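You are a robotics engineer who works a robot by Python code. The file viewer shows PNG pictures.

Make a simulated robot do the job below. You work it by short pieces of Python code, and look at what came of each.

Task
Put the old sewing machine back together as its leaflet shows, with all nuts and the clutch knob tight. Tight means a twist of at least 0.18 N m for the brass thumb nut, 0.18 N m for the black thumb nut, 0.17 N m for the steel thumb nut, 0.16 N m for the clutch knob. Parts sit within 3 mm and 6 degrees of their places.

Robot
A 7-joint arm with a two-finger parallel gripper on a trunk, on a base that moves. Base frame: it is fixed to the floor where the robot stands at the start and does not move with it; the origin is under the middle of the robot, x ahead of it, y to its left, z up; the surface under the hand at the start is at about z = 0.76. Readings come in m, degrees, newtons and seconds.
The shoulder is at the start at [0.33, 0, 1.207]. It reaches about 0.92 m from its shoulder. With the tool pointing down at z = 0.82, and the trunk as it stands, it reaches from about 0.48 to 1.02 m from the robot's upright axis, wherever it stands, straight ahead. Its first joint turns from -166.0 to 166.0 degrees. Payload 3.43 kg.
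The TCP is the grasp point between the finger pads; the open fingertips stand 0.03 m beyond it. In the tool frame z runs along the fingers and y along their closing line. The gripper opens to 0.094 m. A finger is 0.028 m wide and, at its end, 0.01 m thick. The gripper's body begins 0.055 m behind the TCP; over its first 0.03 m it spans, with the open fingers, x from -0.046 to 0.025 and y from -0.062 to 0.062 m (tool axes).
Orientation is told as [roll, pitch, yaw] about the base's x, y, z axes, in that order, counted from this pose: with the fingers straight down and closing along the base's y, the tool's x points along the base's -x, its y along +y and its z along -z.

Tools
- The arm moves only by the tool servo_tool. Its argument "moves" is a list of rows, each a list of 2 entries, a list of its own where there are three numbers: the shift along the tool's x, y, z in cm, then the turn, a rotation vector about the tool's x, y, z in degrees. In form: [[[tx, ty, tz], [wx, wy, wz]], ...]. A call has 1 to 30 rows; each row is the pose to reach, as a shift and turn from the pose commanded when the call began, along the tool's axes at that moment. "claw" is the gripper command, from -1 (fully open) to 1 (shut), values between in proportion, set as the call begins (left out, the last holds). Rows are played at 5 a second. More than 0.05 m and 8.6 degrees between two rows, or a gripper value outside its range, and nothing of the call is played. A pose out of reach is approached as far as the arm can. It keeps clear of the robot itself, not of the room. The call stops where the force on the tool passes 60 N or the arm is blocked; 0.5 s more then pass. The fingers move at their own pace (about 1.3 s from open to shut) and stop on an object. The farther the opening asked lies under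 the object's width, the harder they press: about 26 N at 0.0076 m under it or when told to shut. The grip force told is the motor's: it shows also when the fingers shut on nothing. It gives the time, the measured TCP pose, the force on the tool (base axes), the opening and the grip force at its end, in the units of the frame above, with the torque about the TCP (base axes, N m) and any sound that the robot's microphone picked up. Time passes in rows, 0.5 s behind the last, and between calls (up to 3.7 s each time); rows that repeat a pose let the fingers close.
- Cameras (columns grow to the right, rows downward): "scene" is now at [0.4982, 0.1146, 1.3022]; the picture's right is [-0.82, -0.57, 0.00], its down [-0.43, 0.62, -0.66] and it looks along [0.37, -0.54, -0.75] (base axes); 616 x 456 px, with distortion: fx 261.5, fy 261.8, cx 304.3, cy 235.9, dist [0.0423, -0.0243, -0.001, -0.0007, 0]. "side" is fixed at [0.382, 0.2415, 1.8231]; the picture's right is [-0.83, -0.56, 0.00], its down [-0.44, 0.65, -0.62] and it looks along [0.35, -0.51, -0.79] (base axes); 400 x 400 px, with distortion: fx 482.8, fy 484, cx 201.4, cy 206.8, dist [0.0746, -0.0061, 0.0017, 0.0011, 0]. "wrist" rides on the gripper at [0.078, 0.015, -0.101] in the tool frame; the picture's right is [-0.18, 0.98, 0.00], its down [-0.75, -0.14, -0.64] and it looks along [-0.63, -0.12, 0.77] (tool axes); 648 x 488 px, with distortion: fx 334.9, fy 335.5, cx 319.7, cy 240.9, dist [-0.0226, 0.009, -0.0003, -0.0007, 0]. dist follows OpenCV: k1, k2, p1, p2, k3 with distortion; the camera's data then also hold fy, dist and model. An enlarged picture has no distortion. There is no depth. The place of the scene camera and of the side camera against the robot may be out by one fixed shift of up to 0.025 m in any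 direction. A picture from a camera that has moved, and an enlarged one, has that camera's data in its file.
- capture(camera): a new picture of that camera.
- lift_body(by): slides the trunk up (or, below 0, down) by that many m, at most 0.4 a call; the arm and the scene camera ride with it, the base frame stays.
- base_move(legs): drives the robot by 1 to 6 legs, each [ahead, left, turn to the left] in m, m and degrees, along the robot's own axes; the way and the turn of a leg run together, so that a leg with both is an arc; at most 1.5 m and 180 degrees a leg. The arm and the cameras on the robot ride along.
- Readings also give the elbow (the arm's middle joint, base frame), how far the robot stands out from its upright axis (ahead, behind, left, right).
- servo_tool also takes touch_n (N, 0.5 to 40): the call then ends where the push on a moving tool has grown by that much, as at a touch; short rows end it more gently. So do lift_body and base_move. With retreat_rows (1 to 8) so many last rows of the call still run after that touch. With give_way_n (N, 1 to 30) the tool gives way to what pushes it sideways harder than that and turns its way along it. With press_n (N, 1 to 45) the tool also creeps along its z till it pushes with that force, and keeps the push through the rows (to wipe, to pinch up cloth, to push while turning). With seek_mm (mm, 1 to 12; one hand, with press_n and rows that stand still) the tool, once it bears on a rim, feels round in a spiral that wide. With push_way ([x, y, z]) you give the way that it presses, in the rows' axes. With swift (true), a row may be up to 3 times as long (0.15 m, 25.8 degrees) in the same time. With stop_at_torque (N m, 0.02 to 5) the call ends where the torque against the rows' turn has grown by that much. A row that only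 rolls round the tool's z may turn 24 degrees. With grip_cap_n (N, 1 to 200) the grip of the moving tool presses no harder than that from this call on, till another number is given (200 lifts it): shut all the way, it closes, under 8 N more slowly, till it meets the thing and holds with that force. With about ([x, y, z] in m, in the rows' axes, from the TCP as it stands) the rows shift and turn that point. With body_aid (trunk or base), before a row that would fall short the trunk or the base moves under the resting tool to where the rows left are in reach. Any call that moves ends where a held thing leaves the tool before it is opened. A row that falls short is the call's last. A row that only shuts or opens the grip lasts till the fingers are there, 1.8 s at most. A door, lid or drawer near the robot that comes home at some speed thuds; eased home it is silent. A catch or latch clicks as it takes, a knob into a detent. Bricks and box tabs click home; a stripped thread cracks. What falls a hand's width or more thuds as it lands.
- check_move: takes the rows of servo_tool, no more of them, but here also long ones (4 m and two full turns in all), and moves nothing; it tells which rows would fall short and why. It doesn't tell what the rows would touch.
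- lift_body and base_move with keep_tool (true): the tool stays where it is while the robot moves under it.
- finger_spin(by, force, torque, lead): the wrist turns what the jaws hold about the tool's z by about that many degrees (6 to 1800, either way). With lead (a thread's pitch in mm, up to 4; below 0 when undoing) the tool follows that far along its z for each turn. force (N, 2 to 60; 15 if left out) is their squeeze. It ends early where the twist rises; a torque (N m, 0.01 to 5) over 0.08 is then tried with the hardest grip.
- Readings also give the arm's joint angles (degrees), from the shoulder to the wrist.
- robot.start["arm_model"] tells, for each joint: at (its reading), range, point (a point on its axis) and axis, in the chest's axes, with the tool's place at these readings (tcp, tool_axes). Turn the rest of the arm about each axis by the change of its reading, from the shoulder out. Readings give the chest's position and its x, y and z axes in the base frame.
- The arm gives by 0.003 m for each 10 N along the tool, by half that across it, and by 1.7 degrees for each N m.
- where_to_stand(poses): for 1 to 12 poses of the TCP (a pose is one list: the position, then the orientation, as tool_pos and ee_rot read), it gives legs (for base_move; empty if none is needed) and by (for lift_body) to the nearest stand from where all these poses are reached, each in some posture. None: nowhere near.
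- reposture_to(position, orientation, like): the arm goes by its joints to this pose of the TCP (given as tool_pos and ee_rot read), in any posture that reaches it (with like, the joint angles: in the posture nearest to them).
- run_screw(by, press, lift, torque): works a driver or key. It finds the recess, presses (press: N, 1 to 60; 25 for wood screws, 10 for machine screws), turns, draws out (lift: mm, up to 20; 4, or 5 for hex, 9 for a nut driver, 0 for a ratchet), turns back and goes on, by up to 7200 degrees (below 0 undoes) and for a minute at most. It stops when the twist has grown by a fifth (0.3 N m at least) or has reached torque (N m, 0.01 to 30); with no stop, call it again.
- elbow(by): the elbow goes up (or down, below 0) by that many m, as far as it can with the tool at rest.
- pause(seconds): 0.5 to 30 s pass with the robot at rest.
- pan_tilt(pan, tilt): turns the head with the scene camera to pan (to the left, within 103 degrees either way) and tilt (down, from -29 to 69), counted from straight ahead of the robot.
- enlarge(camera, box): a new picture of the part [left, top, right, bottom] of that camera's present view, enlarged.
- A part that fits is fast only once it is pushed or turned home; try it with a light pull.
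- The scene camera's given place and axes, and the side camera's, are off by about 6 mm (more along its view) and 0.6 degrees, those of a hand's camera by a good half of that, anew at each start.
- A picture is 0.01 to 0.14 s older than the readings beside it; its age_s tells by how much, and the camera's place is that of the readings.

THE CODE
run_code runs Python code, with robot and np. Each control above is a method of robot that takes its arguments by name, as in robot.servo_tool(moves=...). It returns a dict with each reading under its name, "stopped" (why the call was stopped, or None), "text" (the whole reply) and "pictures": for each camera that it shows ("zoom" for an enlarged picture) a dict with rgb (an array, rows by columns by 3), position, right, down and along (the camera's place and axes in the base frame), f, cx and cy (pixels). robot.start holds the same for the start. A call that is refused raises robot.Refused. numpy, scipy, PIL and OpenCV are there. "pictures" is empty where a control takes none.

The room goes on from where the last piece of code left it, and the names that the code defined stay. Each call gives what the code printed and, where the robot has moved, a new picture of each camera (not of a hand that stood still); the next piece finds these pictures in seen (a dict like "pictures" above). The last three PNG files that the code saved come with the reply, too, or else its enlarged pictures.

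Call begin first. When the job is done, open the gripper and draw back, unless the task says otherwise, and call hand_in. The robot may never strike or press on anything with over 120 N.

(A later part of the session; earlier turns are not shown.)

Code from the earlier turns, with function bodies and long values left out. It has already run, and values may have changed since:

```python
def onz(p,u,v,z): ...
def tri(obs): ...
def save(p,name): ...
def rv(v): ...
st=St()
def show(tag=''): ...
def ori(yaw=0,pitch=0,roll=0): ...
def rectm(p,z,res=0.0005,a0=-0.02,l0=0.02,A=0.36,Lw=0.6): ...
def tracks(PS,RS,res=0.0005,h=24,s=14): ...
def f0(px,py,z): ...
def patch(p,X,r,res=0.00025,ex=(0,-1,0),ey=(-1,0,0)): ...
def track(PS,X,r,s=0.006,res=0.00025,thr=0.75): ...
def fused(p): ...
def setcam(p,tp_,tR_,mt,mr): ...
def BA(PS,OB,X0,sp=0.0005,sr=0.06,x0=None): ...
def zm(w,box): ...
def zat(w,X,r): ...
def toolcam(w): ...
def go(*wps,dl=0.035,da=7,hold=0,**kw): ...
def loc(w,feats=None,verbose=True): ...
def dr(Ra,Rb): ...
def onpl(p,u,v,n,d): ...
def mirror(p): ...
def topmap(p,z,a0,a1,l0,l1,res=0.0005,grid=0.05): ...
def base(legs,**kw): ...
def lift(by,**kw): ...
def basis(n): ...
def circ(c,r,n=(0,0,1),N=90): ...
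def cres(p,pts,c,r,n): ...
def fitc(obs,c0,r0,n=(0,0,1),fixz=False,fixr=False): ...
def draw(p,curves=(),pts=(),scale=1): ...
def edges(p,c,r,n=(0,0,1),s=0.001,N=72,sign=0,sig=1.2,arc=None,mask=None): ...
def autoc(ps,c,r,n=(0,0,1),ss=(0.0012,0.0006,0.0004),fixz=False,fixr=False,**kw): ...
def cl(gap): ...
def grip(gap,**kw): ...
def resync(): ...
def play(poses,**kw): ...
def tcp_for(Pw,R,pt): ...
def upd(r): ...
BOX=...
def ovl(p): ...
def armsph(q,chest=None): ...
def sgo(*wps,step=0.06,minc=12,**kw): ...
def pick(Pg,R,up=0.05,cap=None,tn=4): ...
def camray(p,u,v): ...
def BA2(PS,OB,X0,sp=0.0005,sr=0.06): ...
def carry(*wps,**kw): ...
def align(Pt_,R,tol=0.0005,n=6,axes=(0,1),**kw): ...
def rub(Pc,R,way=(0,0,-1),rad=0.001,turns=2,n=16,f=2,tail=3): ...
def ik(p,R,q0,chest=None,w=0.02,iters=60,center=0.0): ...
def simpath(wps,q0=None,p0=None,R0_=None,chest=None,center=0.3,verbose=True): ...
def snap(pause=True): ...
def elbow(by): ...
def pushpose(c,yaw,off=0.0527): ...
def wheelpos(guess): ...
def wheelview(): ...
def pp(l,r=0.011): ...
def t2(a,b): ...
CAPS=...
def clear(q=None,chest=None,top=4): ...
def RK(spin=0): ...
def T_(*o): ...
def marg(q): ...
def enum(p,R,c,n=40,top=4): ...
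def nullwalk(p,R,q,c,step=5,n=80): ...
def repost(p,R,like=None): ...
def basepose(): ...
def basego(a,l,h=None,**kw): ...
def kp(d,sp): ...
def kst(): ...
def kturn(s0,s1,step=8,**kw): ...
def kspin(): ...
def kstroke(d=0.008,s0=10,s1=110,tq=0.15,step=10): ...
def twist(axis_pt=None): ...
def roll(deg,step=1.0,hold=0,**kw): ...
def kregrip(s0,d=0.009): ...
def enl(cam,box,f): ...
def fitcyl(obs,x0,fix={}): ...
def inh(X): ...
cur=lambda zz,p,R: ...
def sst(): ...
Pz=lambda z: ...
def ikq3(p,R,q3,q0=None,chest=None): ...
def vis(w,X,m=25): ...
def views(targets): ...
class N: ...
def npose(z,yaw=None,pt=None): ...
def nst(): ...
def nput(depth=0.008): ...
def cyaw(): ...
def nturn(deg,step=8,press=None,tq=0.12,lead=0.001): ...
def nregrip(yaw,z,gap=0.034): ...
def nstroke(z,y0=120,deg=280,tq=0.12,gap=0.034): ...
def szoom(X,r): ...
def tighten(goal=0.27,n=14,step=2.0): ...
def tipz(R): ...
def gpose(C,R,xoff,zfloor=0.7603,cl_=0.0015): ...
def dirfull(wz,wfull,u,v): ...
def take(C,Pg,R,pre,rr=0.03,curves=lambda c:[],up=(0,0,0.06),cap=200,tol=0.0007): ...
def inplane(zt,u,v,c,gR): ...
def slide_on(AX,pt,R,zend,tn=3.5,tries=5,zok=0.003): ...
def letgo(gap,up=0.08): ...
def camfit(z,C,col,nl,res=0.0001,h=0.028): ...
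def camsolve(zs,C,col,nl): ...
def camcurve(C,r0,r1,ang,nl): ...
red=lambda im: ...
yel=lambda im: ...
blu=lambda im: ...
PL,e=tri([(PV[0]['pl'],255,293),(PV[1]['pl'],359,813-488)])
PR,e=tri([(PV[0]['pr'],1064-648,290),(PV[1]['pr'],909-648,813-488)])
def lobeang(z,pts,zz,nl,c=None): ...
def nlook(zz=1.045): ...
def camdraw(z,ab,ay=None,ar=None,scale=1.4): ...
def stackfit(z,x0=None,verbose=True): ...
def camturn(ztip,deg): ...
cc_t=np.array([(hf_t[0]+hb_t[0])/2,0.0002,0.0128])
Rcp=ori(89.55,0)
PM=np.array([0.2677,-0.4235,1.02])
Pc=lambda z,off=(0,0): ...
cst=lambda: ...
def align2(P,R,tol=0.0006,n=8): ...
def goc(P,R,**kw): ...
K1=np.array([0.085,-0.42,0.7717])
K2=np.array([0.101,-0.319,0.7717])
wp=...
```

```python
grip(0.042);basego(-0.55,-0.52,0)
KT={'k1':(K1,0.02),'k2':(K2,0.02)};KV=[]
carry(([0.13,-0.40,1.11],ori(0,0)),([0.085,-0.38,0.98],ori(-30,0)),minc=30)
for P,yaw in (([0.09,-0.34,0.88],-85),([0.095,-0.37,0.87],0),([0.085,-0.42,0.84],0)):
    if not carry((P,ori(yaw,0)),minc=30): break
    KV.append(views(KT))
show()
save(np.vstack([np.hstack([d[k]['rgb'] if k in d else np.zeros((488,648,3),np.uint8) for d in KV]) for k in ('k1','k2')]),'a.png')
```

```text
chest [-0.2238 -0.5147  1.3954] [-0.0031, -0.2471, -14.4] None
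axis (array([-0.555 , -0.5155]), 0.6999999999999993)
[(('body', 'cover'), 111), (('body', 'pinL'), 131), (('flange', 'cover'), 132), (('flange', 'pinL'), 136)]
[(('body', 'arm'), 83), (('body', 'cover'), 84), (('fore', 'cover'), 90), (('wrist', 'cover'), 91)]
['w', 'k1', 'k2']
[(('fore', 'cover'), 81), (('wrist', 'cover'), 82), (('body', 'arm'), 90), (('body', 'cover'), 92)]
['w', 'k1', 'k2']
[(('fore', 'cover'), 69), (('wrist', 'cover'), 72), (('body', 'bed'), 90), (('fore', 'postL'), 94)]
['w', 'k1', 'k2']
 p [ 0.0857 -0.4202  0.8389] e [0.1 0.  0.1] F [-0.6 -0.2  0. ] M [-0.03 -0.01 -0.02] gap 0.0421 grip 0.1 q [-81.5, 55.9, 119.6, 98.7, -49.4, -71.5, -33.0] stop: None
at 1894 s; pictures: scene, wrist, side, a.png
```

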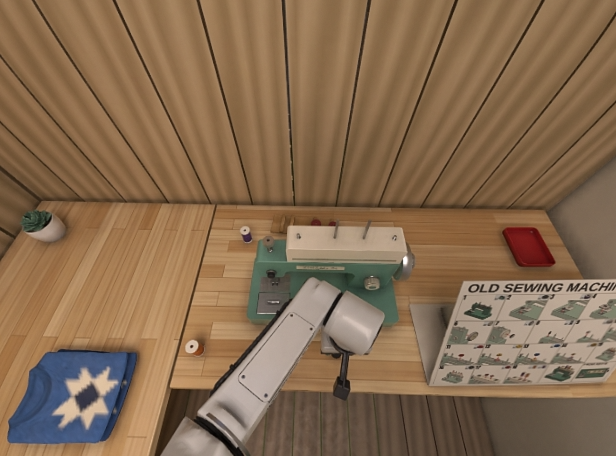

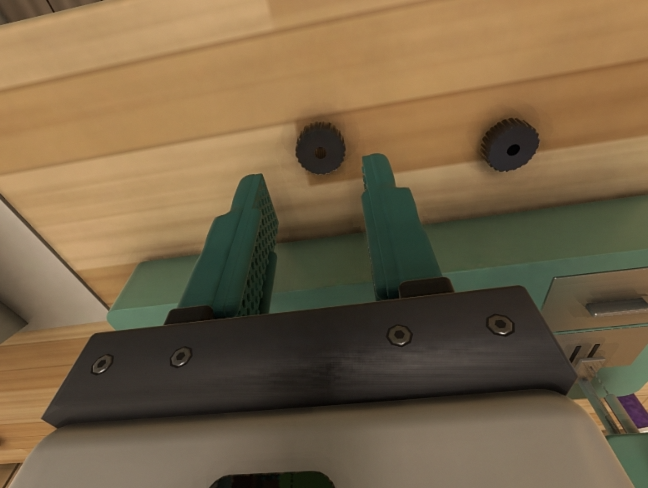

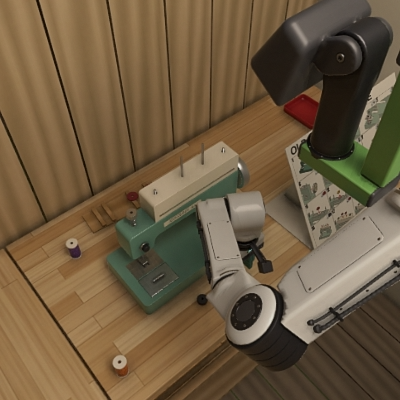

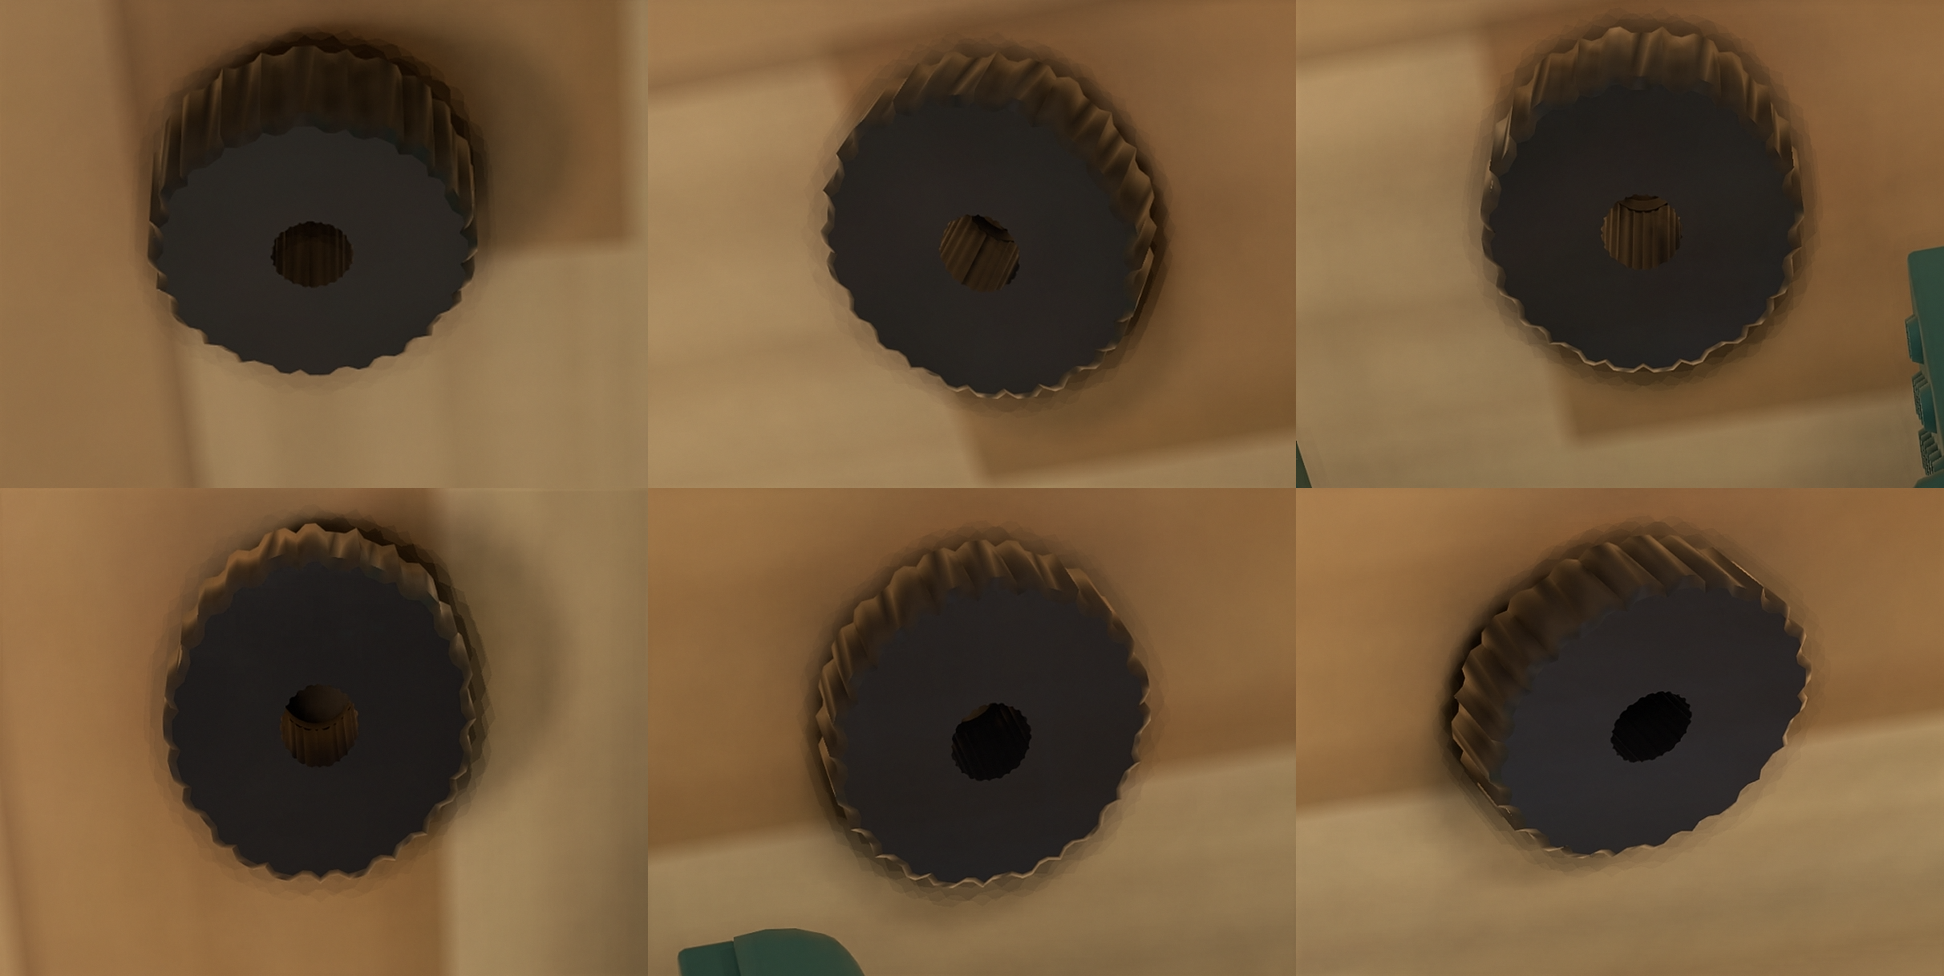

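```python
K1,e=tri([(KV[0]['k1'],312,254),(KV[1]['k1'],980-648,253),(KV[2]['k1'],1641-1296,232)]);print(K1,e)
K2,e=tri([(KV[0]['k2'],319,726-488),(KV[1]['k2'],991-648,741-488),(KV[2]['k2'],1651-1296,727-488)]);print(K2,e)
Rk=ori(0,0);Pg=gpose(K1,Rk,0.0,cl_=0.0028);print(Pg)
cK,gRK,zK=take(K1,Pg,Rk,0.033,rr=0.022,curves=lambda c:[circ(c,0.0033),circ(c,0.013)],up=(0,0,0.07),tol=0.0005)
```

```text
[ 0.0841 -0.4183  0.7745] [0.4, 0.6, 1.0]
[ 0.1004 -0.3176  0.774 ] [0.1, 0.8, 0.9]
[ 0.0841 -0.4185  0.7931]
align 1 [ 0.1 -0.4 -0.2]
at [ 1.  -0.8 -0.3] [-0.1  0.2 -0.3] [(('body', 'bed'), 48), (('fore', 'cover'), 67)]
grip p [ 0.0845 -0.4183  0.7929] e [0.1 0.  0.1] F [-0.7  0.   0.9] M [-0.04 -0.    0.01] gap 0.0243 grip 26.1 q [-80.3, 52.6, 121.8, 91.0, -47.7, -66.0, -30.6] stop: None 
up p [ 0.0837 -0.417   0.8745] e [0.1 0.  0.1] F [-0.4 -0.6 -0.8] M [0.   0.   0.01] gap 0.0243 grip 25.9 q [-82.4, 58.9, 118.0, 104.1, -51.6, -74.7, -34.6] stop: None 
in hand [0.0007 0.0003 0.0186]
at 1903 s; pictures: scene, wrist, side, a.png
```

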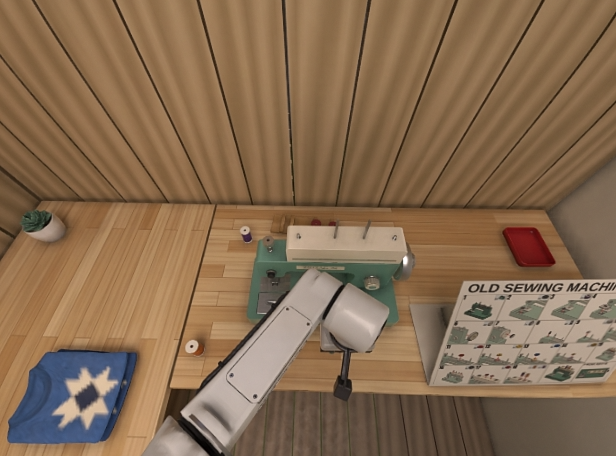

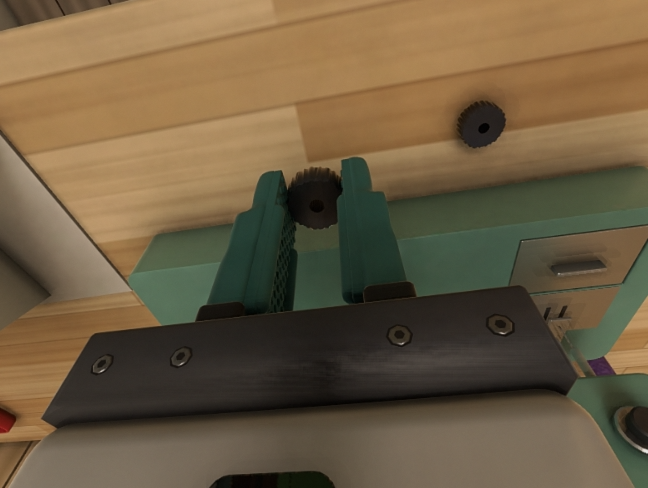

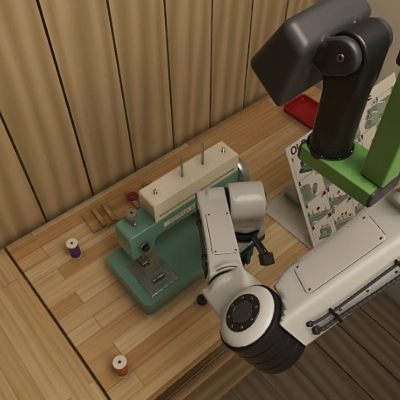

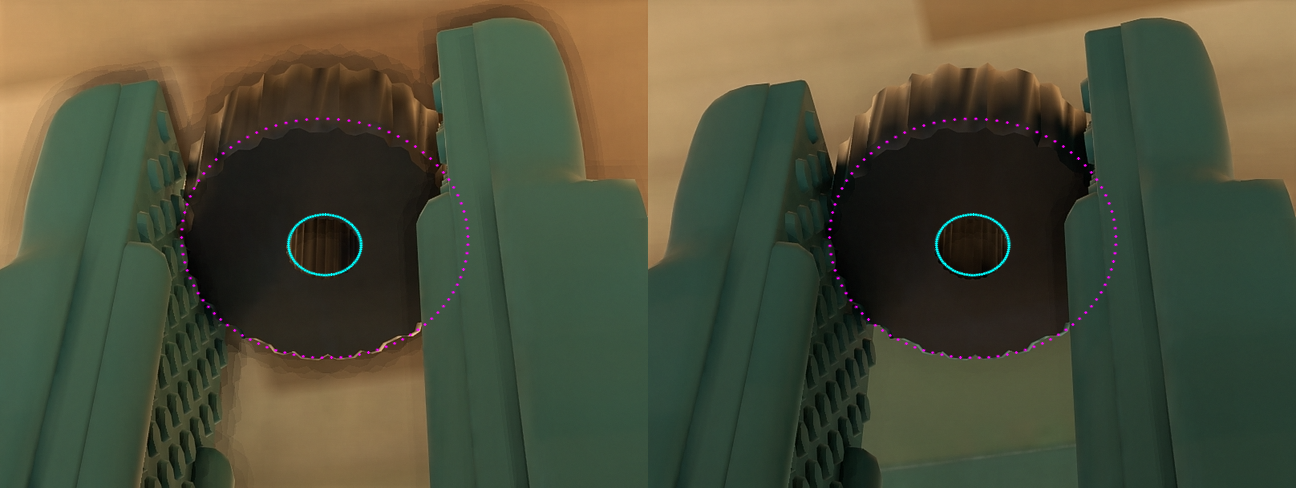

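```python
N.ax=np.array([0.2672,-0.5229,1.020]);N.pt=np.array([0.0001,0.0001,0.0326]);N.yaw=95
if carry(([0.09,-0.43,1.10],Rk),([0.20,-0.52,1.12],ori(40,0)),minc=30) and carry(npose(1.085),npose(1.05),minc=25):
    if st.q[2]<92: elbow(0.04)
    show();w=snap();z=zat(w,N.ax-[0,0,0.004],0.02);save(draw(z,[circ(N.ax,0.002),circ([N.ax[0],N.ax[1],1.009],0.004)]),'a.png')
```

```text
[(('body', 'pinR'), 117), (('body', 'pinL'), 145), (('flange', 'pinR'), 151), (('body', 'postR'), 160)]
[(('body', 'pinR'), 69), (('flange', 'pinR'), 103), (('body', 'pinL'), 103), (('body', 'postR'), 113)]
elbow [ 0.0466 -0.2774  1.2959] [ -46.9   74.1   89.6   90.4  -74.1  -90.5 -137.6] None [ 0.4  1.6 -0.1]
 p [ 0.2674 -0.522   1.0827] e [ 0.1 -0.1 94.7] F [ 0.1  0.  -0.9] M [0. 0. 0.] gap 0.0243 grip 26.1 q [-46.9, 74.1, 89.6, 90.4, -74.1, -90.5, -137.6] stop: None
at 1912 s; pictures: scene, wrist, side, a.png
```

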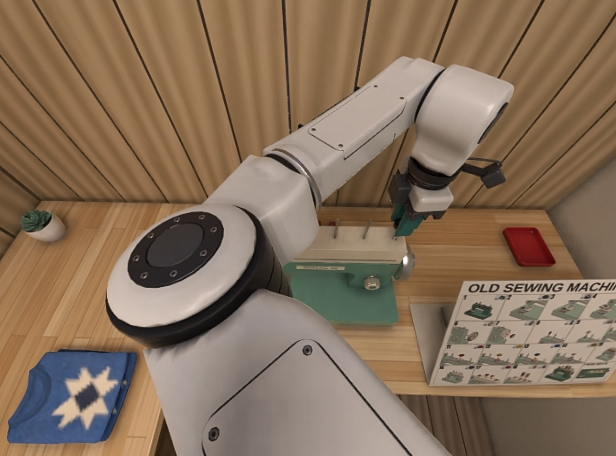

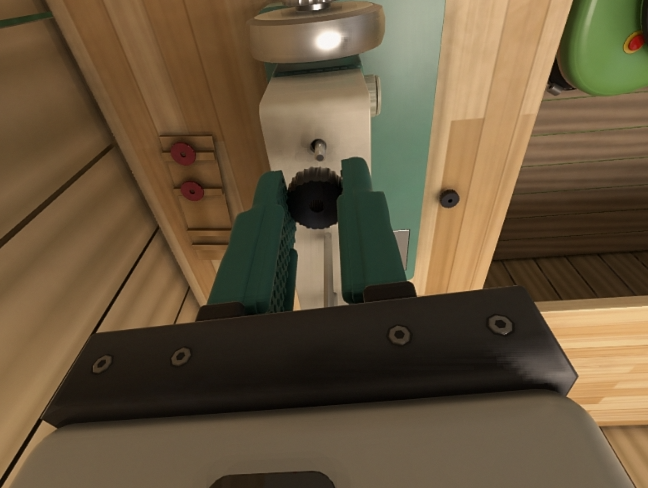

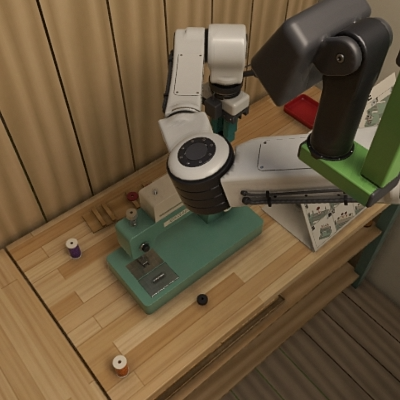

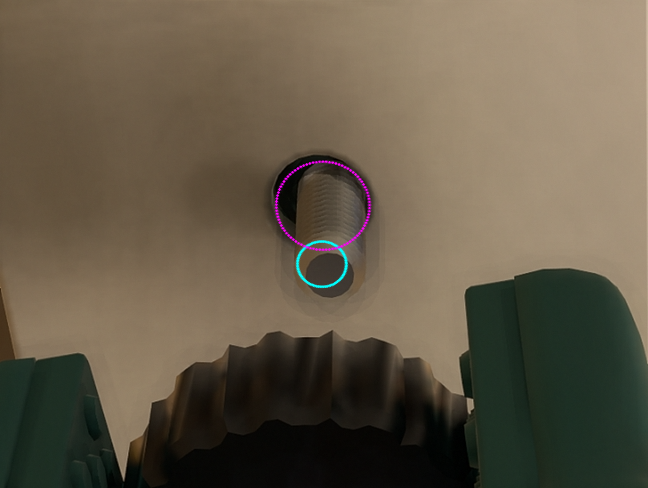

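```python
X=onz(z,330,275,1.020);print(X);N.ax[:2]=0.7*X[:2]+0.3*N.ax[:2]
def nstart():
    r=nput(0.010)
    for i in range(3):
        if nst()[2]<-5.0 or st.F[2]>3: break
        f=st.F[:2];N.ax[:2]+=np.clip(f*0.00012,-0.0004,0.0004)*(np.linalg.norm(f)>1.3)
        r=go(npose(N.ax[2]-0.010),dl=0.001,touch_n=4);print('put',nst(),st.F.round(1),st.M.round(2))
    if nst()[2]<-4:
        r=nturn(130,press=3)
        if not r['stopped']: r=nturn(130,press=3)
    return r
r=nstart()
```

```text
[ 0.2666 -0.5218  1.02  ]
align 5 [ 0.2  0.7 -0.8]
STOPPED stopped in row 9: the force on the tool changed by as much a
put [ 0.3 -0.1 -5.7] [-0.8 -1.5  0.5] [-0.01  0.04  0.  ]
turn -35 [-0.1  0.5 -8.3] F [-3.9 -0.1  2.7] tw 0.02 0.0243 q [96.9 -8.3] [(('body', 'pinR'), 39)]
turn -165 [ 0.1  0.8 -8.6] F [-1.2 -0.8  0. ] tw 0.02 0.0243 q [100.8 120.6] [(('body', 'pinR'), 35)]
at 1926 s; pictures: scene, wrist, side
```

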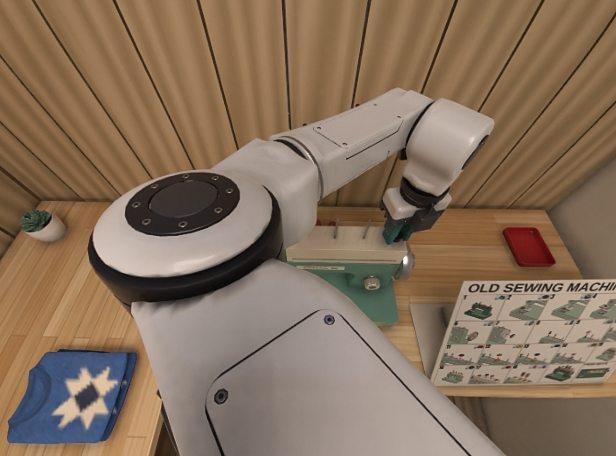

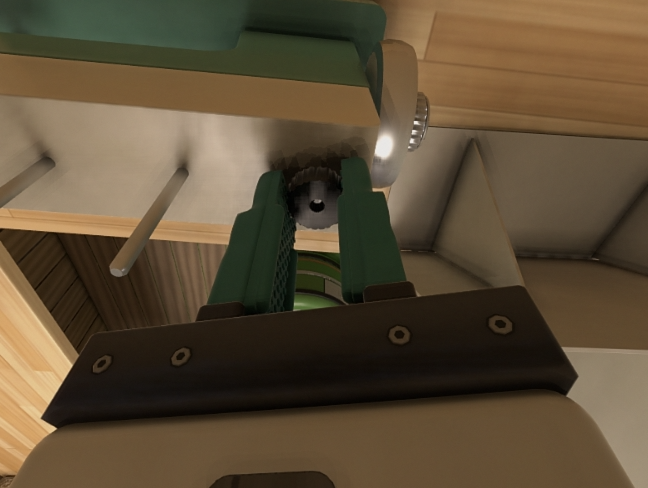

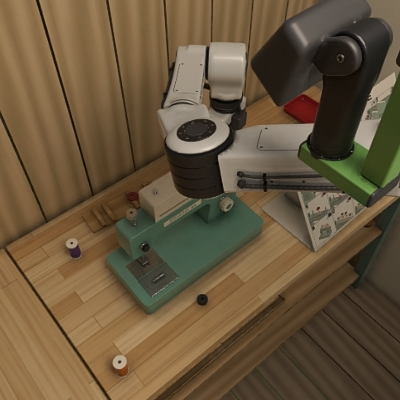

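```python
N.ax[:2]+=[-0.0002,0.0003]
for z_ in (1.0115,1.011,1.0105,1.010,1.010):
    r=nstroke(z_,y0=95,deg=270,gap=0.036,tq=0.14)
    if r['stopped'] or np.linalg.norm(st.F)>12: break
```

```text
regrip 2 [-0.1  0.5 -8.8] [-0.1  0.9 -8.7] 0.0252 [-0.  -0.2  0.4] -0.04 [(('body', 'pinR'), 37)]
turn -40 [ 1.6 -1.1 -8.4] F [ 6.9 -0.9  0.5] tw 0.029 0.0251 q [93.  -2.4] [(('body', 'pinR'), 40)]
turn -175 [ -1.2  -0.3 -10.2] F [-1.9 -2.4 -0.1] tw 0.01 0.025 q [101.  131.1] [(('body', 'pinR'), 33)]
regrip 2 [ 0.4 -0.1 -8.1] [ 0.1  0.6 -9.4] 0.0252 [-1.3  1.   0.7] -0.02 [(('body', 'pinR'), 35)]
turn -40 [ 0.2 -1.2 -9. ] F [ 3.  -0.9  1.5] tw 0.01 0.0245 q [93.5 -2.5] [(('body', 'pinR'), 40)]
turn -175 [-0.2 -0.6 -9.5] F [-0.3 -1.7  0.7] tw 0.021 0.0242 q [101.5 130.5] [(('body', 'pinR'), 33)]
regrip 5 [-0.6 -0.3 -9.6] [-0.4 -0.6 -9.9] 0.0244 [ 0.9 -0.4  0.2] 0.05 [(('body', 'pinR'), 35)]
turn -40 [ -0.4  -0.8 -10.6] F [-2.3 -0.7  0.1] tw 0.04 0.0244 q [93.8 -2.8] [(('body', 'pinR'), 38)]
turn -175 [ 0.   0.1 -9.9] F [ 2.2 -2.6 -1. ] tw 0.04 0.0244 q [101.7 130.6] [(('body', 'pinR'), 31)]
regrip 1 [-0.   0.5 -9.8] [-0.1  0.7 -9.3] 0.0247 [ 0.2  0.1 -1.1] -0.02 [(('body', 'pinR'), 36)]
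turn -40 [  0.2   0.2 -10.2] F [-1.4 -0.8  0.3] tw 0.04 0.0247 q [94.  -2.6] [(('body', 'pinR'), 39)]
turn -175 [ -1.7  -0.9 -10.4] F [-2.4 -0.  -0.2] tw 0.03 0.0241 q [101.8 130.6] [(('body', 'pinR'), 31)]
regrip 4 [-0.5  0.1 -9.6] [ 0.3 -0.  -9.8] 0.0243 [-0.2  0.6 -1. ] 0.03 [(('body', 'pinR'), 37)]
STOPPED stopped in row 15: the torque grew by the amount asked; the commanded pose is now the measured one
turn -20 [ -0.5  -0.6 -10. ] F [-1.5  0.6 -0.4] tw -0.07 0.0242 q [ 92.4 -21.8] [(('body', 'pinR'), 32)]
at 1998 s; pictures: scene, wrist, side
```

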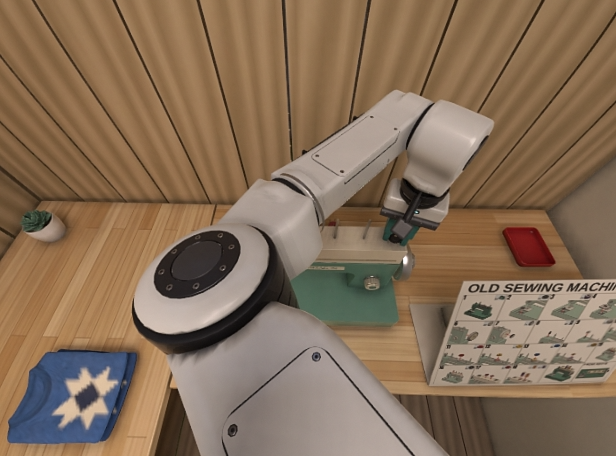

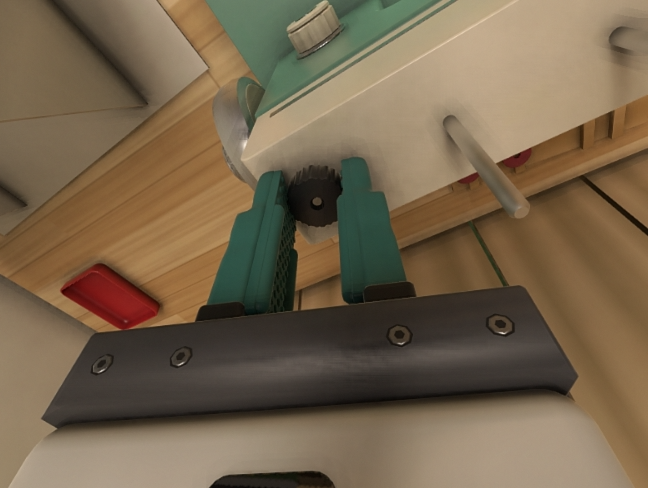

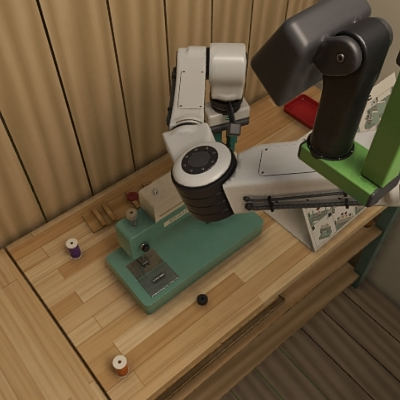

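```python
def finish(goal=0.32,n=20,step=6):
    g0=st.gap;best=0
    for i in range(n):
        r=nturn(step,step=step/2,tq=None);best=max(best,twist())
        if twist()>goal or (st.gap>g0+0.0006 and best>0.2) or st.q[6]>160: break
        g0=min(g0,st.gap)
    return best
print(finish())
```

```text
turn -26 [ -0.9  -1.1 -10.2] F [-4.8 -1.   0.3] tw 0.14 0.0242 q [ 92.6 -16.5] [(('body', 'pinR'), 33)]
turn -32 [ -1.   -0.9 -10.2] F [-1.6  0.1  0.3] tw 0.21 0.0242 q [ 92.9 -10.6] [(('body', 'pinR'), 35)]
turn -38 [ -0.9  -1.3 -11. ] F [-3.2 -2.5  0.4] tw 0.21 0.0242 q [93.3 -4.5] [(('body', 'pinR'), 36)]
turn -44 [ -1.2  -1.5 -10.5] F [-0.8 -3.2  1.2] tw 0.14 0.0242 q [94.3  1.2] [(('body', 'pinR'), 39)]
turn -50 [ -0.2  -0.6 -10.2] F [-1.6 -0.5  1. ] tw 0.16 0.0242 q [94.6  6.9] [(('body', 'pinR'), 41)]
turn -56 [-0.5 -0.2 -9.6] F [-3.8 -0.6  0.5] tw 0.26 0.0242 q [94.9 13. ] [(('body', 'pinR'), 43)]
turn -62 [ -0.9  -1.2 -10.4] F [-0.2 -2.4  1.3] tw 0.29 0.0242 q [95.2 19. ] [(('body', 'pinR'), 45)]
turn -68 [ -1.2  -0.8 -10.3] F [-4.1 -2.5  0.6] tw 0.2 0.0242 q [95.4 25.1] [(('body', 'pinR'), 48)]
turn -74 [ -0.9  -0.7 -10.3] F [ 1.9 -2.4  0.1] tw 0.292 0.0242 q [96.5 30.8] [(('body', 'pinR'), 52)]
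turn -80 [ -0.3  -0.6 -10.9] F [ 0.9 -3.2  2.2] tw 0.302 0.0242 q [96.7 36.6] [(('body', 'pinR'), 52)]
turn -86 [ -0.5  -0.9 -10.4] F [ 1.1 -1.3 -0.8] tw 0.291 0.0242 q [96.9 42.5] [(('body', 'pinR'), 53)]
turn -92 [ -1.1  -1.2 -10.5] F [-1.3  1.4  1. ] tw 0.26 0.0242 q [97.2 48.4] [(('body', 'pinR'), 53)]
turn -98 [ -0.2  -0.9 -10.6] F [-2.   2.4  0.3] tw 0.39 0.0242 q [97.4 53.8] [(('body', 'pinR'), 53)]
0.3899703790131104
at 2008 s; pictures: scene, wrist, side
```

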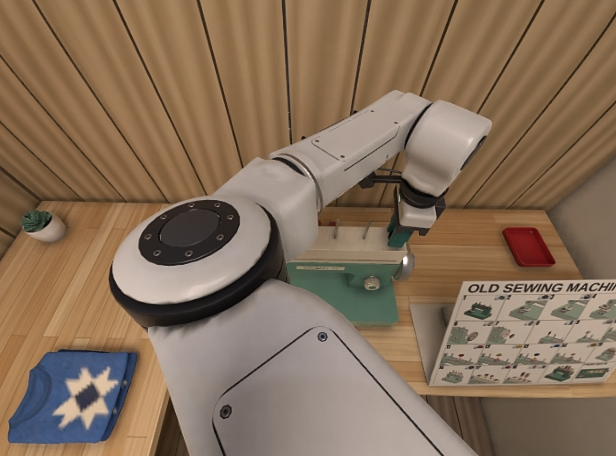

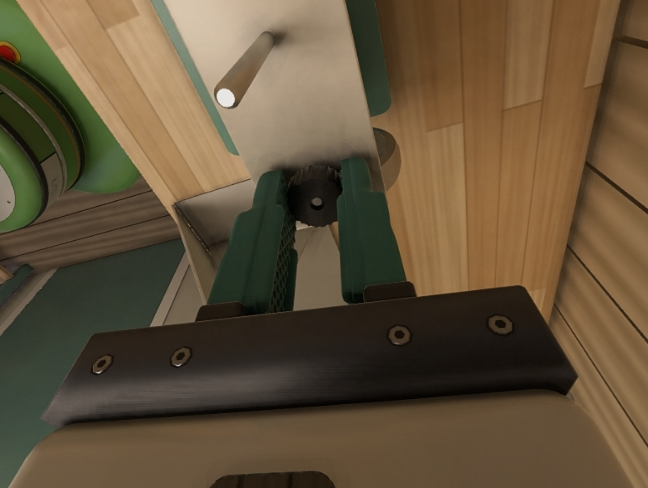

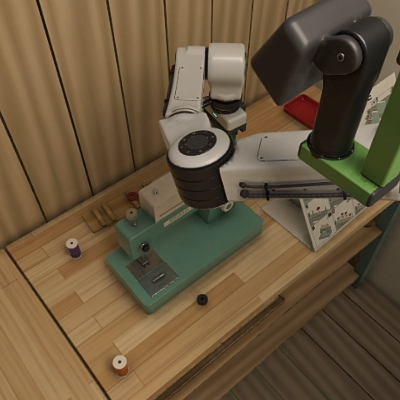

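```python
grip(0.04);st.filt=True;st.k=1
go(npose(1.025),dl=0.005);go(npose(1.085))
K2=np.array([K2[0]-0.0002,K2[1],0.7737]);Pg=gpose(K2,Rk,0.0,cl_=0.0028);grip(0.042)
if carry(([0.14,-0.42,1.12],ori(-40,0)),([0.095,-0.33,1.0],Rk),minc=30) and sgo((Pg+[0,0,0.04],Rk),step=0.09,minc=25):
    w=snap();z=zat(w,K2,0.02);i0=draw(z,[circ(K2,0.0033),circ(K2,0.0125)]);save(i0,'b.png')
    cK,gRK,zK=take(K2,Pg,Rk,0.033,rr=0.022,curves=lambda c:[circ(c,0.0033),circ(c,0.0125)],up=(0,0,0.07),tol=0.0005)
```

```text
[(('body', 'cover'), 111), (('body', 'postL'), 130), (('body', 'pinL'), 136), (('flange', 'cover'), 140)]
[(('body', 'bed'), 78), (('wrist', 'cover'), 86), (('body', 'arm'), 87), (('fore', 'cover'), 91)]
align 5 [ 0.9  0.7 -1. ]
at [ 0.5  0.9 -0. ] [0.1 0.3 0.3] [(('body', 'bed'), 41), (('flange', 'bed'), 75)]
grip p [ 0.1009 -0.317   0.7928] e [ 0.  -0.1  0.4] F [ 1.3 -1.4  0.4] M [0. 0. 0.] gap 0.0255 grip 26.1 q [-86.4, 53.5, 115.6, 80.8, -53.7, -64.1, -11.4] stop: None 
up p [ 0.1009 -0.3177  0.8748] e [0.  0.  0.4] F [-1.  -0.3  0.2] M [ 0.02 -0.01  0.03] gap 0.0254 grip 26.6 q [-88.8, 60.3, 113.2, 93.9, -57.1, -72.1, -16.5] stop: None 
in hand [ 0.0009 -0.0009  0.0194]
at 2030 s; pictures: scene, wrist, side, b.png, a.png
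```

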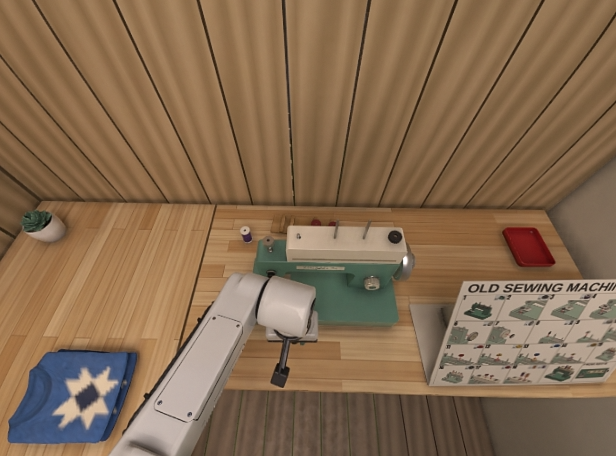

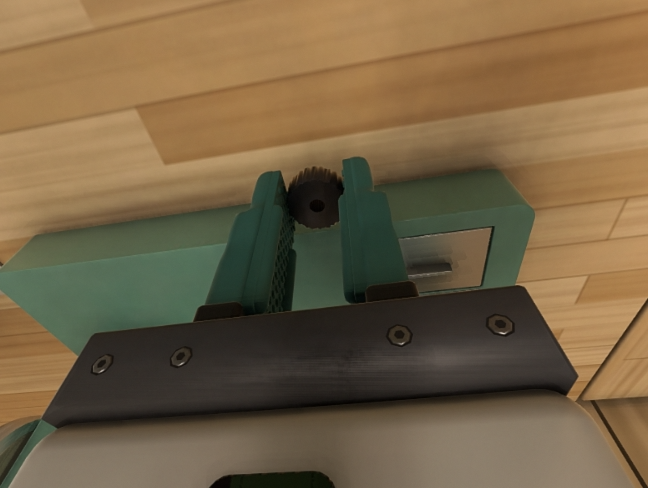

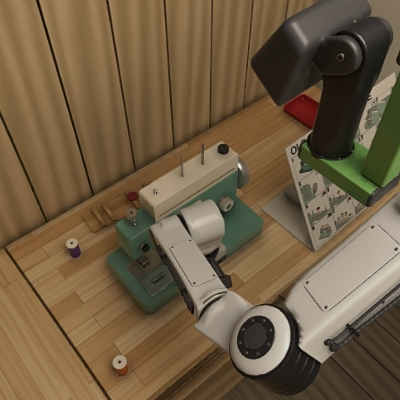

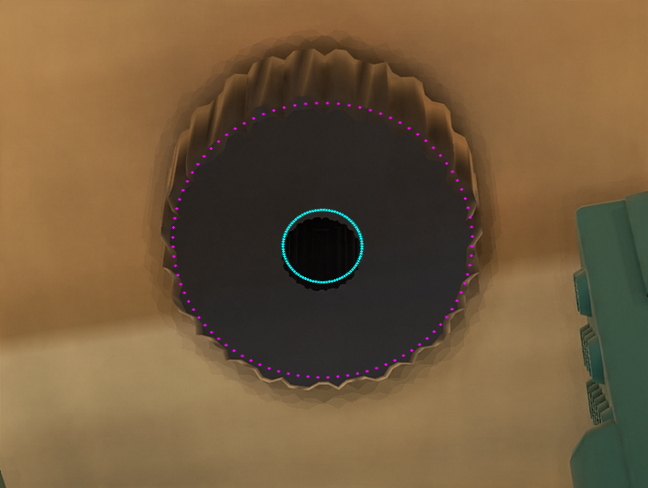

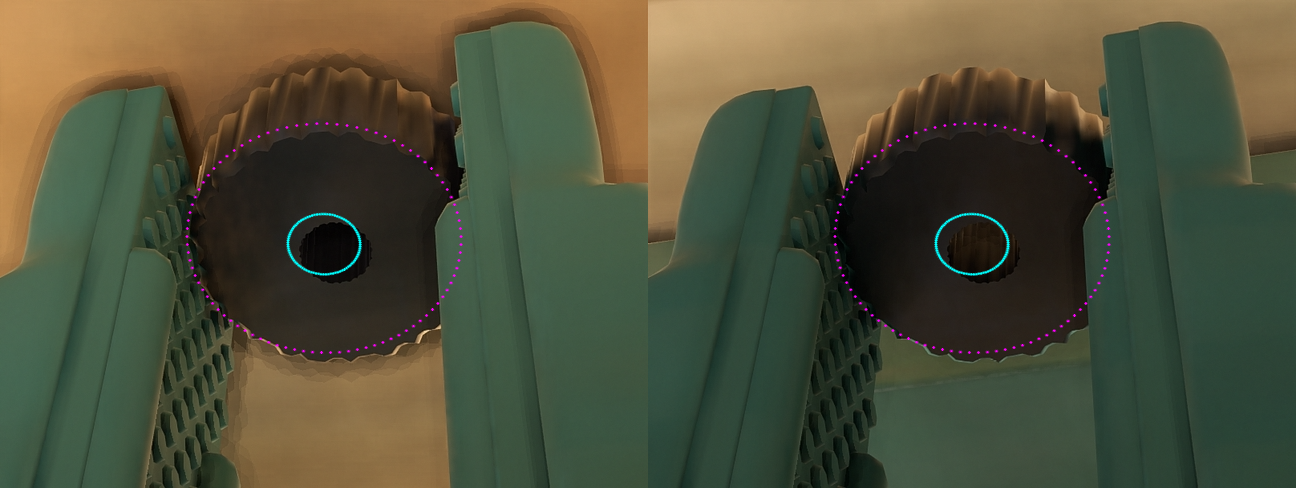

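```python
print(inplane(zK,335,252,cK,gRK))
N.ax=np.array([0.2682,-0.3240,1.020]);N.pt=np.array([0.0002,0.0001,0.0326]);N.yaw=110
if carry(([0.10,-0.32,1.10],Rk),([0.20,-0.32,1.12],ori(50,0)),minc=30) and carry(npose(1.085),npose(1.05),minc=25):
    if st.q[2]<92: elbow(0.04)
    show();w=snap();z=zat(w,N.ax-[0,0,0.004],0.02);save(draw(z,[circ(N.ax,0.002),circ([N.ax[0],N.ax[1],1.009],0.004)]),'a.png')
```

```text
[-0.0002  0.      0.0194]
[(('body', 'pinL'), 118), (('body', 'pinR'), 149), (('flange', 'pinL'), 156), (('body', 'postL'), 157)]
[(('body', 'pinL'), 87), (('cam', 'pinL'), 98), (('cam', 'pinR'), 106), (('flange', 'pinL'), 108)]
elbow [-0.0397 -0.2021  1.3128] [ -65.    77.2   91.3   81.9  -77.5  -87.  -126.9] None [-1.   0.9 -0.8]
 p [ 0.2671 -0.3235  1.0816] e [  0.1   0.  109.9] F [-0.5  0.3 -0.6] M [ 0.02 -0.    0.  ] gap 0.0254 grip 25.6 q [-65.0, 77.2, 91.3, 81.9, -77.5, -87.0, -126.9] stop: None
at 2042 s; pictures: scene, wrist, side, a.png
```

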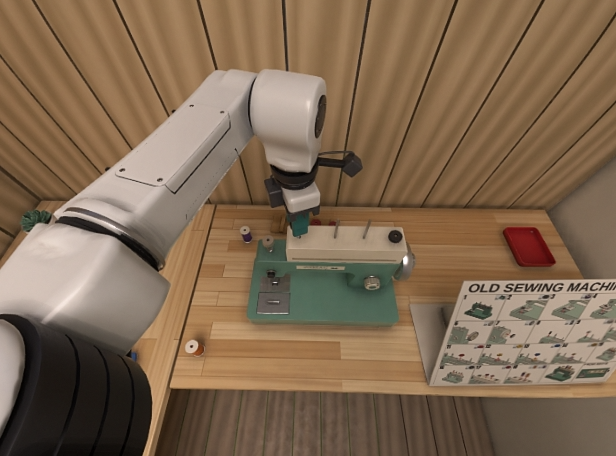

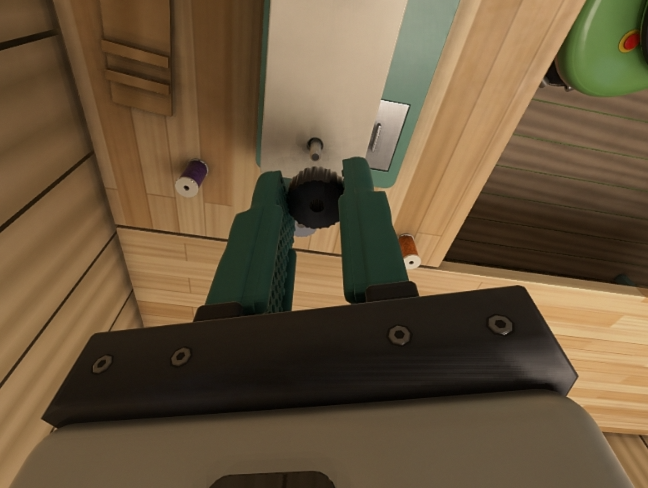

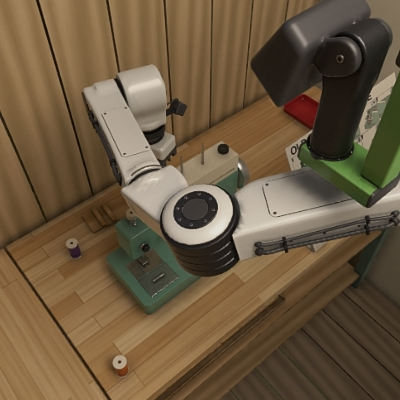

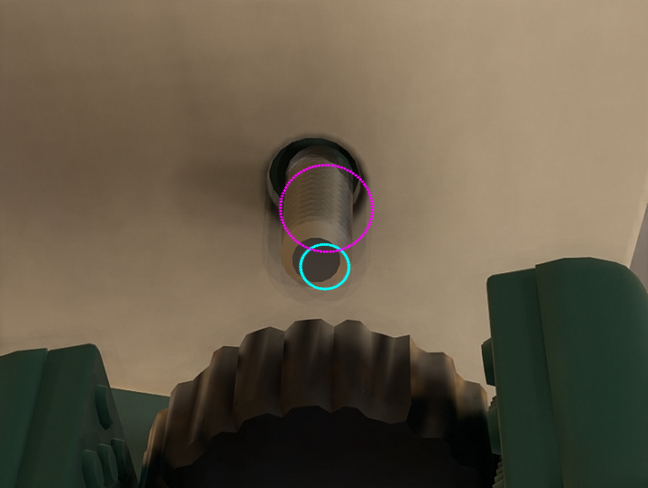

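```python
X=onz(z,316,260,1.020);print(X);N.ax[:2]=0.6*X[:2]+0.4*N.ax[:2]
r=nstart()
if nst()[2]<-6.5 and not r['stopped']:
    for z_ in (1.0115,1.011,1.0105,1.010,1.010):
        r=nstroke(z_,y0=110,deg=270,gap=0.036,tq=0.14)
        if r['stopped'] or np.linalg.norm(st.F)>12: break
```

```text
[ 0.269  -0.3245  1.02  ]
align 3 [-0.3  0.2  0.7]
STOPPED stopped in row 5: the force on the tool changed by as much a
put [ 1.  -0.2  0.4] [-1.3 -1.6  1.2] [-0.06  0.04  0.  ]
STOPPED stopped in row 5: the force on the tool changed by as much a
put [ 0.2  0.4 -0.1] [ 0.3 -0.2 -0.3] [-0.02 -0.01 -0.01]
STOPPED stopped in row 10: the force on the tool changed by as much 
put [ 0.2 -0.1 -7.4] [-1.4 -1.2  0.6] [-0.04  0.03 -0.02]
turn -20 [-0.7  0.6 -8.3] F [ 0.1 -0.8  3.4] tw 0.03 0.0252 q [95.6  3.4] [(('body', 'pinL'), 41)]
turn -150 [-0.3 -0.3 -7.5] F [ 3.2 -1.   3. ] tw 0.049 0.0247 q [ 98.  132.7] [(('body', 'pinL'), 43)]
regrip 5 [-0.2 -0.7 -7.7] [ 0.5 -0.3 -8.8] 0.0256 [-0.9  0.4 -0.3] -0.01 [(('body', 'pinL'), 59)]
turn -25 [ 0.2  0.2 -8.7] F [-4.5  2.1 -0.5] tw 0.02 0.0257 q [89.8  9.7] [(('body', 'pinL'), 41)]
turn -160 [-0.6  0.5 -9.5] F [-0.9  2.   1.7] tw 0.01 0.0257 q [ 98.7 142.8] [(('body', 'pinL'), 40)]
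regrip 0 [ 0.   0.3 -9.4] [-0.2  0.5 -9. ] 0.0258 [ 0.5 -0.2  0.2] 0.02 [(('body', 'pinL'), 59)]
turn -25 [-0.2 -0.3 -9.4] F [-1.1  0.5  0.7] tw 0.01 0.0258 q [89.7  9.8] [(('body', 'pinL'), 40)]
turn -160 [-0.3  0.4 -9.9] F [-1.7 -0.6  0.9] tw 0.01 0.0258 q [ 98.5 142.9] [(('body', 'pinL'), 39)]
regrip 3 [ 0.5  0.2 -9.4] [  1.1  -0.7 -10.4] 0.0258 [-0.3 -0.4  0.6] -0.06 [(('body', 'pinL'), 57)]
turn -25 [ -0.1   0.4 -10.8] F [-1.8  3.   0.3] tw 0.05 0.0258 q [91.   9.6] [(('body', 'pinL'), 40)]
turn -160 [ -0.3   1.  -11.1] F [2.6 3.7 0.5] tw -0.01 0.0258 q [ 98.2 143. ] [(('body', 'pinL'), 40)]
regrip 3 [ 0.2 -0.1 -9.9] [  0.5  -0.1 -10.4] 0.0256 [ 0.7  0.2 -0.4] -0.01 [(('body', 'pinL'), 58)]
turn -25 [ -0.5   0.6 -12. ] F [-4.   0.4  1.9] tw 0.011 0.0255 q [89.7 10. ] [(('body', 'pinL'), 40)]
turn -160 [  0.    0.5 -11.4] F [2.2 0.6 0. ] tw -0.0 0.0251 q [ 97.6 143.4] [(('body', 'pinL'), 38)]
regrip 1 [ -0.   -0.  -10.4] [ -0.6   0.3 -10.6] 0.0254 [ 0.1 -0.4  0.2] -0.0 [(('body', 'pinL'), 59)]
STOPPED stopped in row 14: the torque grew by the amount asked; the commanded pose is now the measured one
turn 10 [ -0.6   0.1 -11.1] F [-0.9 -0.8  0.4] tw -0.02 0.0254 q [ 86.4 -24.5] [(('body', 'pinL'), 38)]
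at 2128 s; pictures: scene, wrist, side
```

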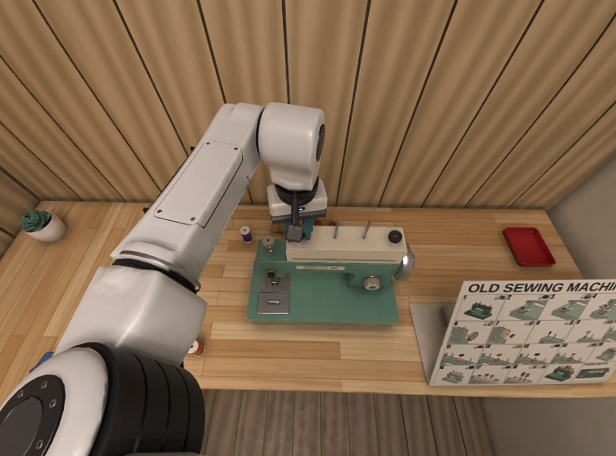

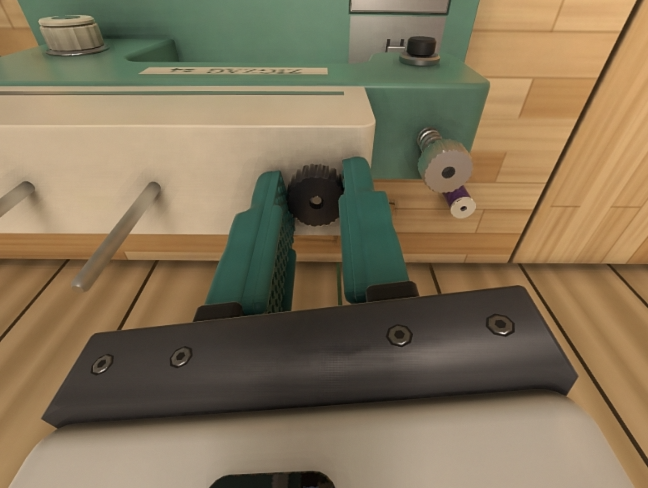

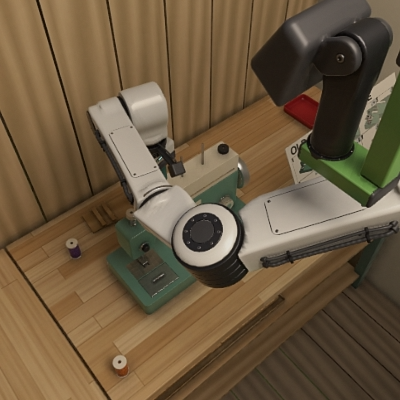

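```python
print(finish(goal=0.34,n=24))
```

```text
turn 4 [ -0.3  -0.1 -10.9] F [-0.1 -0.2  0.1] tw 0.17 0.0254 q [ 86.7 -18.9] [(('body', 'pinL'), 38)]
turn -2 [ -0.5   0.7 -10.7] F [-0.9  0.1  0.9] tw 0.16 0.0254 q [ 87.1 -13. ] [(('body', 'pinL'), 38)]
turn -8 [ -0.3   0.1 -10.3] F [-4.1 -0.9  2.1] tw 0.19 0.0254 q [87.4 -7. ] [(('body', 'pinL'), 37)]
turn -14 [ -0.2  -0.2 -10.4] F [-4.4 -0.7  2.3] tw 0.19 0.0254 q [88.6 -1.5] [(('body', 'pinL'), 38)]
turn -20 [ -0.3   0.1 -10.6] F [-5.6 -1.6  1.6] tw 0.17 0.0254 q [88.9  4.3] [(('body', 'pinL'), 39)]
turn -26 [ -0.1   0.4 -10.4] F [-0.3 -0.8  3.8] tw 0.24 0.0254 q [89.2 10.2] [(('body', 'pinL'), 41)]
turn -32 [ -0.1  -0.6 -10.7] F [-1.5 -0.4 -0.4] tw 0.21 0.0254 q [89.5 15.8] [(('body', 'pinL'), 42)]
turn -38 [  0.7  -1.1 -10.5] F [-1.6 -0.2 -0.6] tw 0.19 0.0254 q [90.7 21.7] [(('body', 'pinL'), 43)]
turn -44 [  0.2  -0.7 -10.4] F [-1.5 -0.6  1.6] tw 0.17 0.0254 q [91.  27.5] [(('body', 'pinL'), 45)]
turn -50 [  0.1  -0.3 -10.5] F [-0.4 -0.6  0.4] tw 0.23 0.0254 q [91.3 33.4] [(('body', 'pinL'), 48)]
turn -56 [  0.6  -0.4 -10.5] F [-2.6 -0.4  0.1] tw 0.25 0.0256 q [91.5 39.1] [(('body', 'pinL'), 47)]
turn -62 [  0.5   0.1 -10.4] F [-0.3  0.4  0.6] tw 0.24 0.0256 q [91.8 45. ] [(('body', 'pinL'), 45)]
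turn -68 [ -0.1  -0.6 -10.1] F [-2.4 -0.7 -0.2] tw 0.27 0.0256 q [92.8 50.9] [(('body', 'pinL'), 43)]
turn -74 [ -0.   -0.4 -10.7] F [-1.7 -0.2  0.6] tw 0.29 0.0256 q [93.  56.8] [(('body', 'pinL'), 42)]
turn -80 [  0.6  -0.2 -11.2] F [-1.8 -1.5  0.4] tw 0.31 0.0257 q [93.2 63. ] [(('body', 'pinL'), 42)]
turn -86 [ -0.2  -0.7 -10. ] F [-1.6 -0.4  0.5] tw 0.26 0.0259 q [93.4 68.9] [(('body', 'pinL'), 41)]
turn -92 [  0.1   0.3 -10. ] F [-0.8 -2.3 -0.6] tw 0.17 0.0259 q [94.4 75.2] [(('body', 'pinL'), 41)]
turn -98 [ -0.3   0.1 -10.7] F [-0.  -0.2  0.2] tw 0.17 0.0258 q [94.5 81.2] [(('body', 'pinL'), 42)]
turn -104 [-0.8  0.7 -9.7] F [-1.8  0.6  0.3] tw 0.15 0.0253 q [94.7 87.3] [(('body', 'pinL'), 42)]
turn -110 [ -1.1   0.6 -10.7] F [-2.9 -0.6 -0.3] tw -0.01 0.0246 q [94.9 93.5] [(('body', 'pinL'), 43)]
turn -116 [ -0.4   0.1 -10.6] F [-2.5  1.3  0.3] tw 0.32 0.0244 q [95.  98.8] [(('body', 'pinL'), 45)]
turn -122 [ -0.5   0.4 -10. ] F [-0.8  3.2  1.1] tw 0.33 0.0241 q [ 96.2 104.3] [(('body', 'pinL'), 46)]
turn -128 [-0.4  0.4 -9.7] F [-1.7  2.4  2.4] tw 0.37 0.0241 q [ 96.3 110.2] [(('body', 'pinL'), 48)]
0.37009173917962207
at 2144 s; pictures: scene, wrist, side
```

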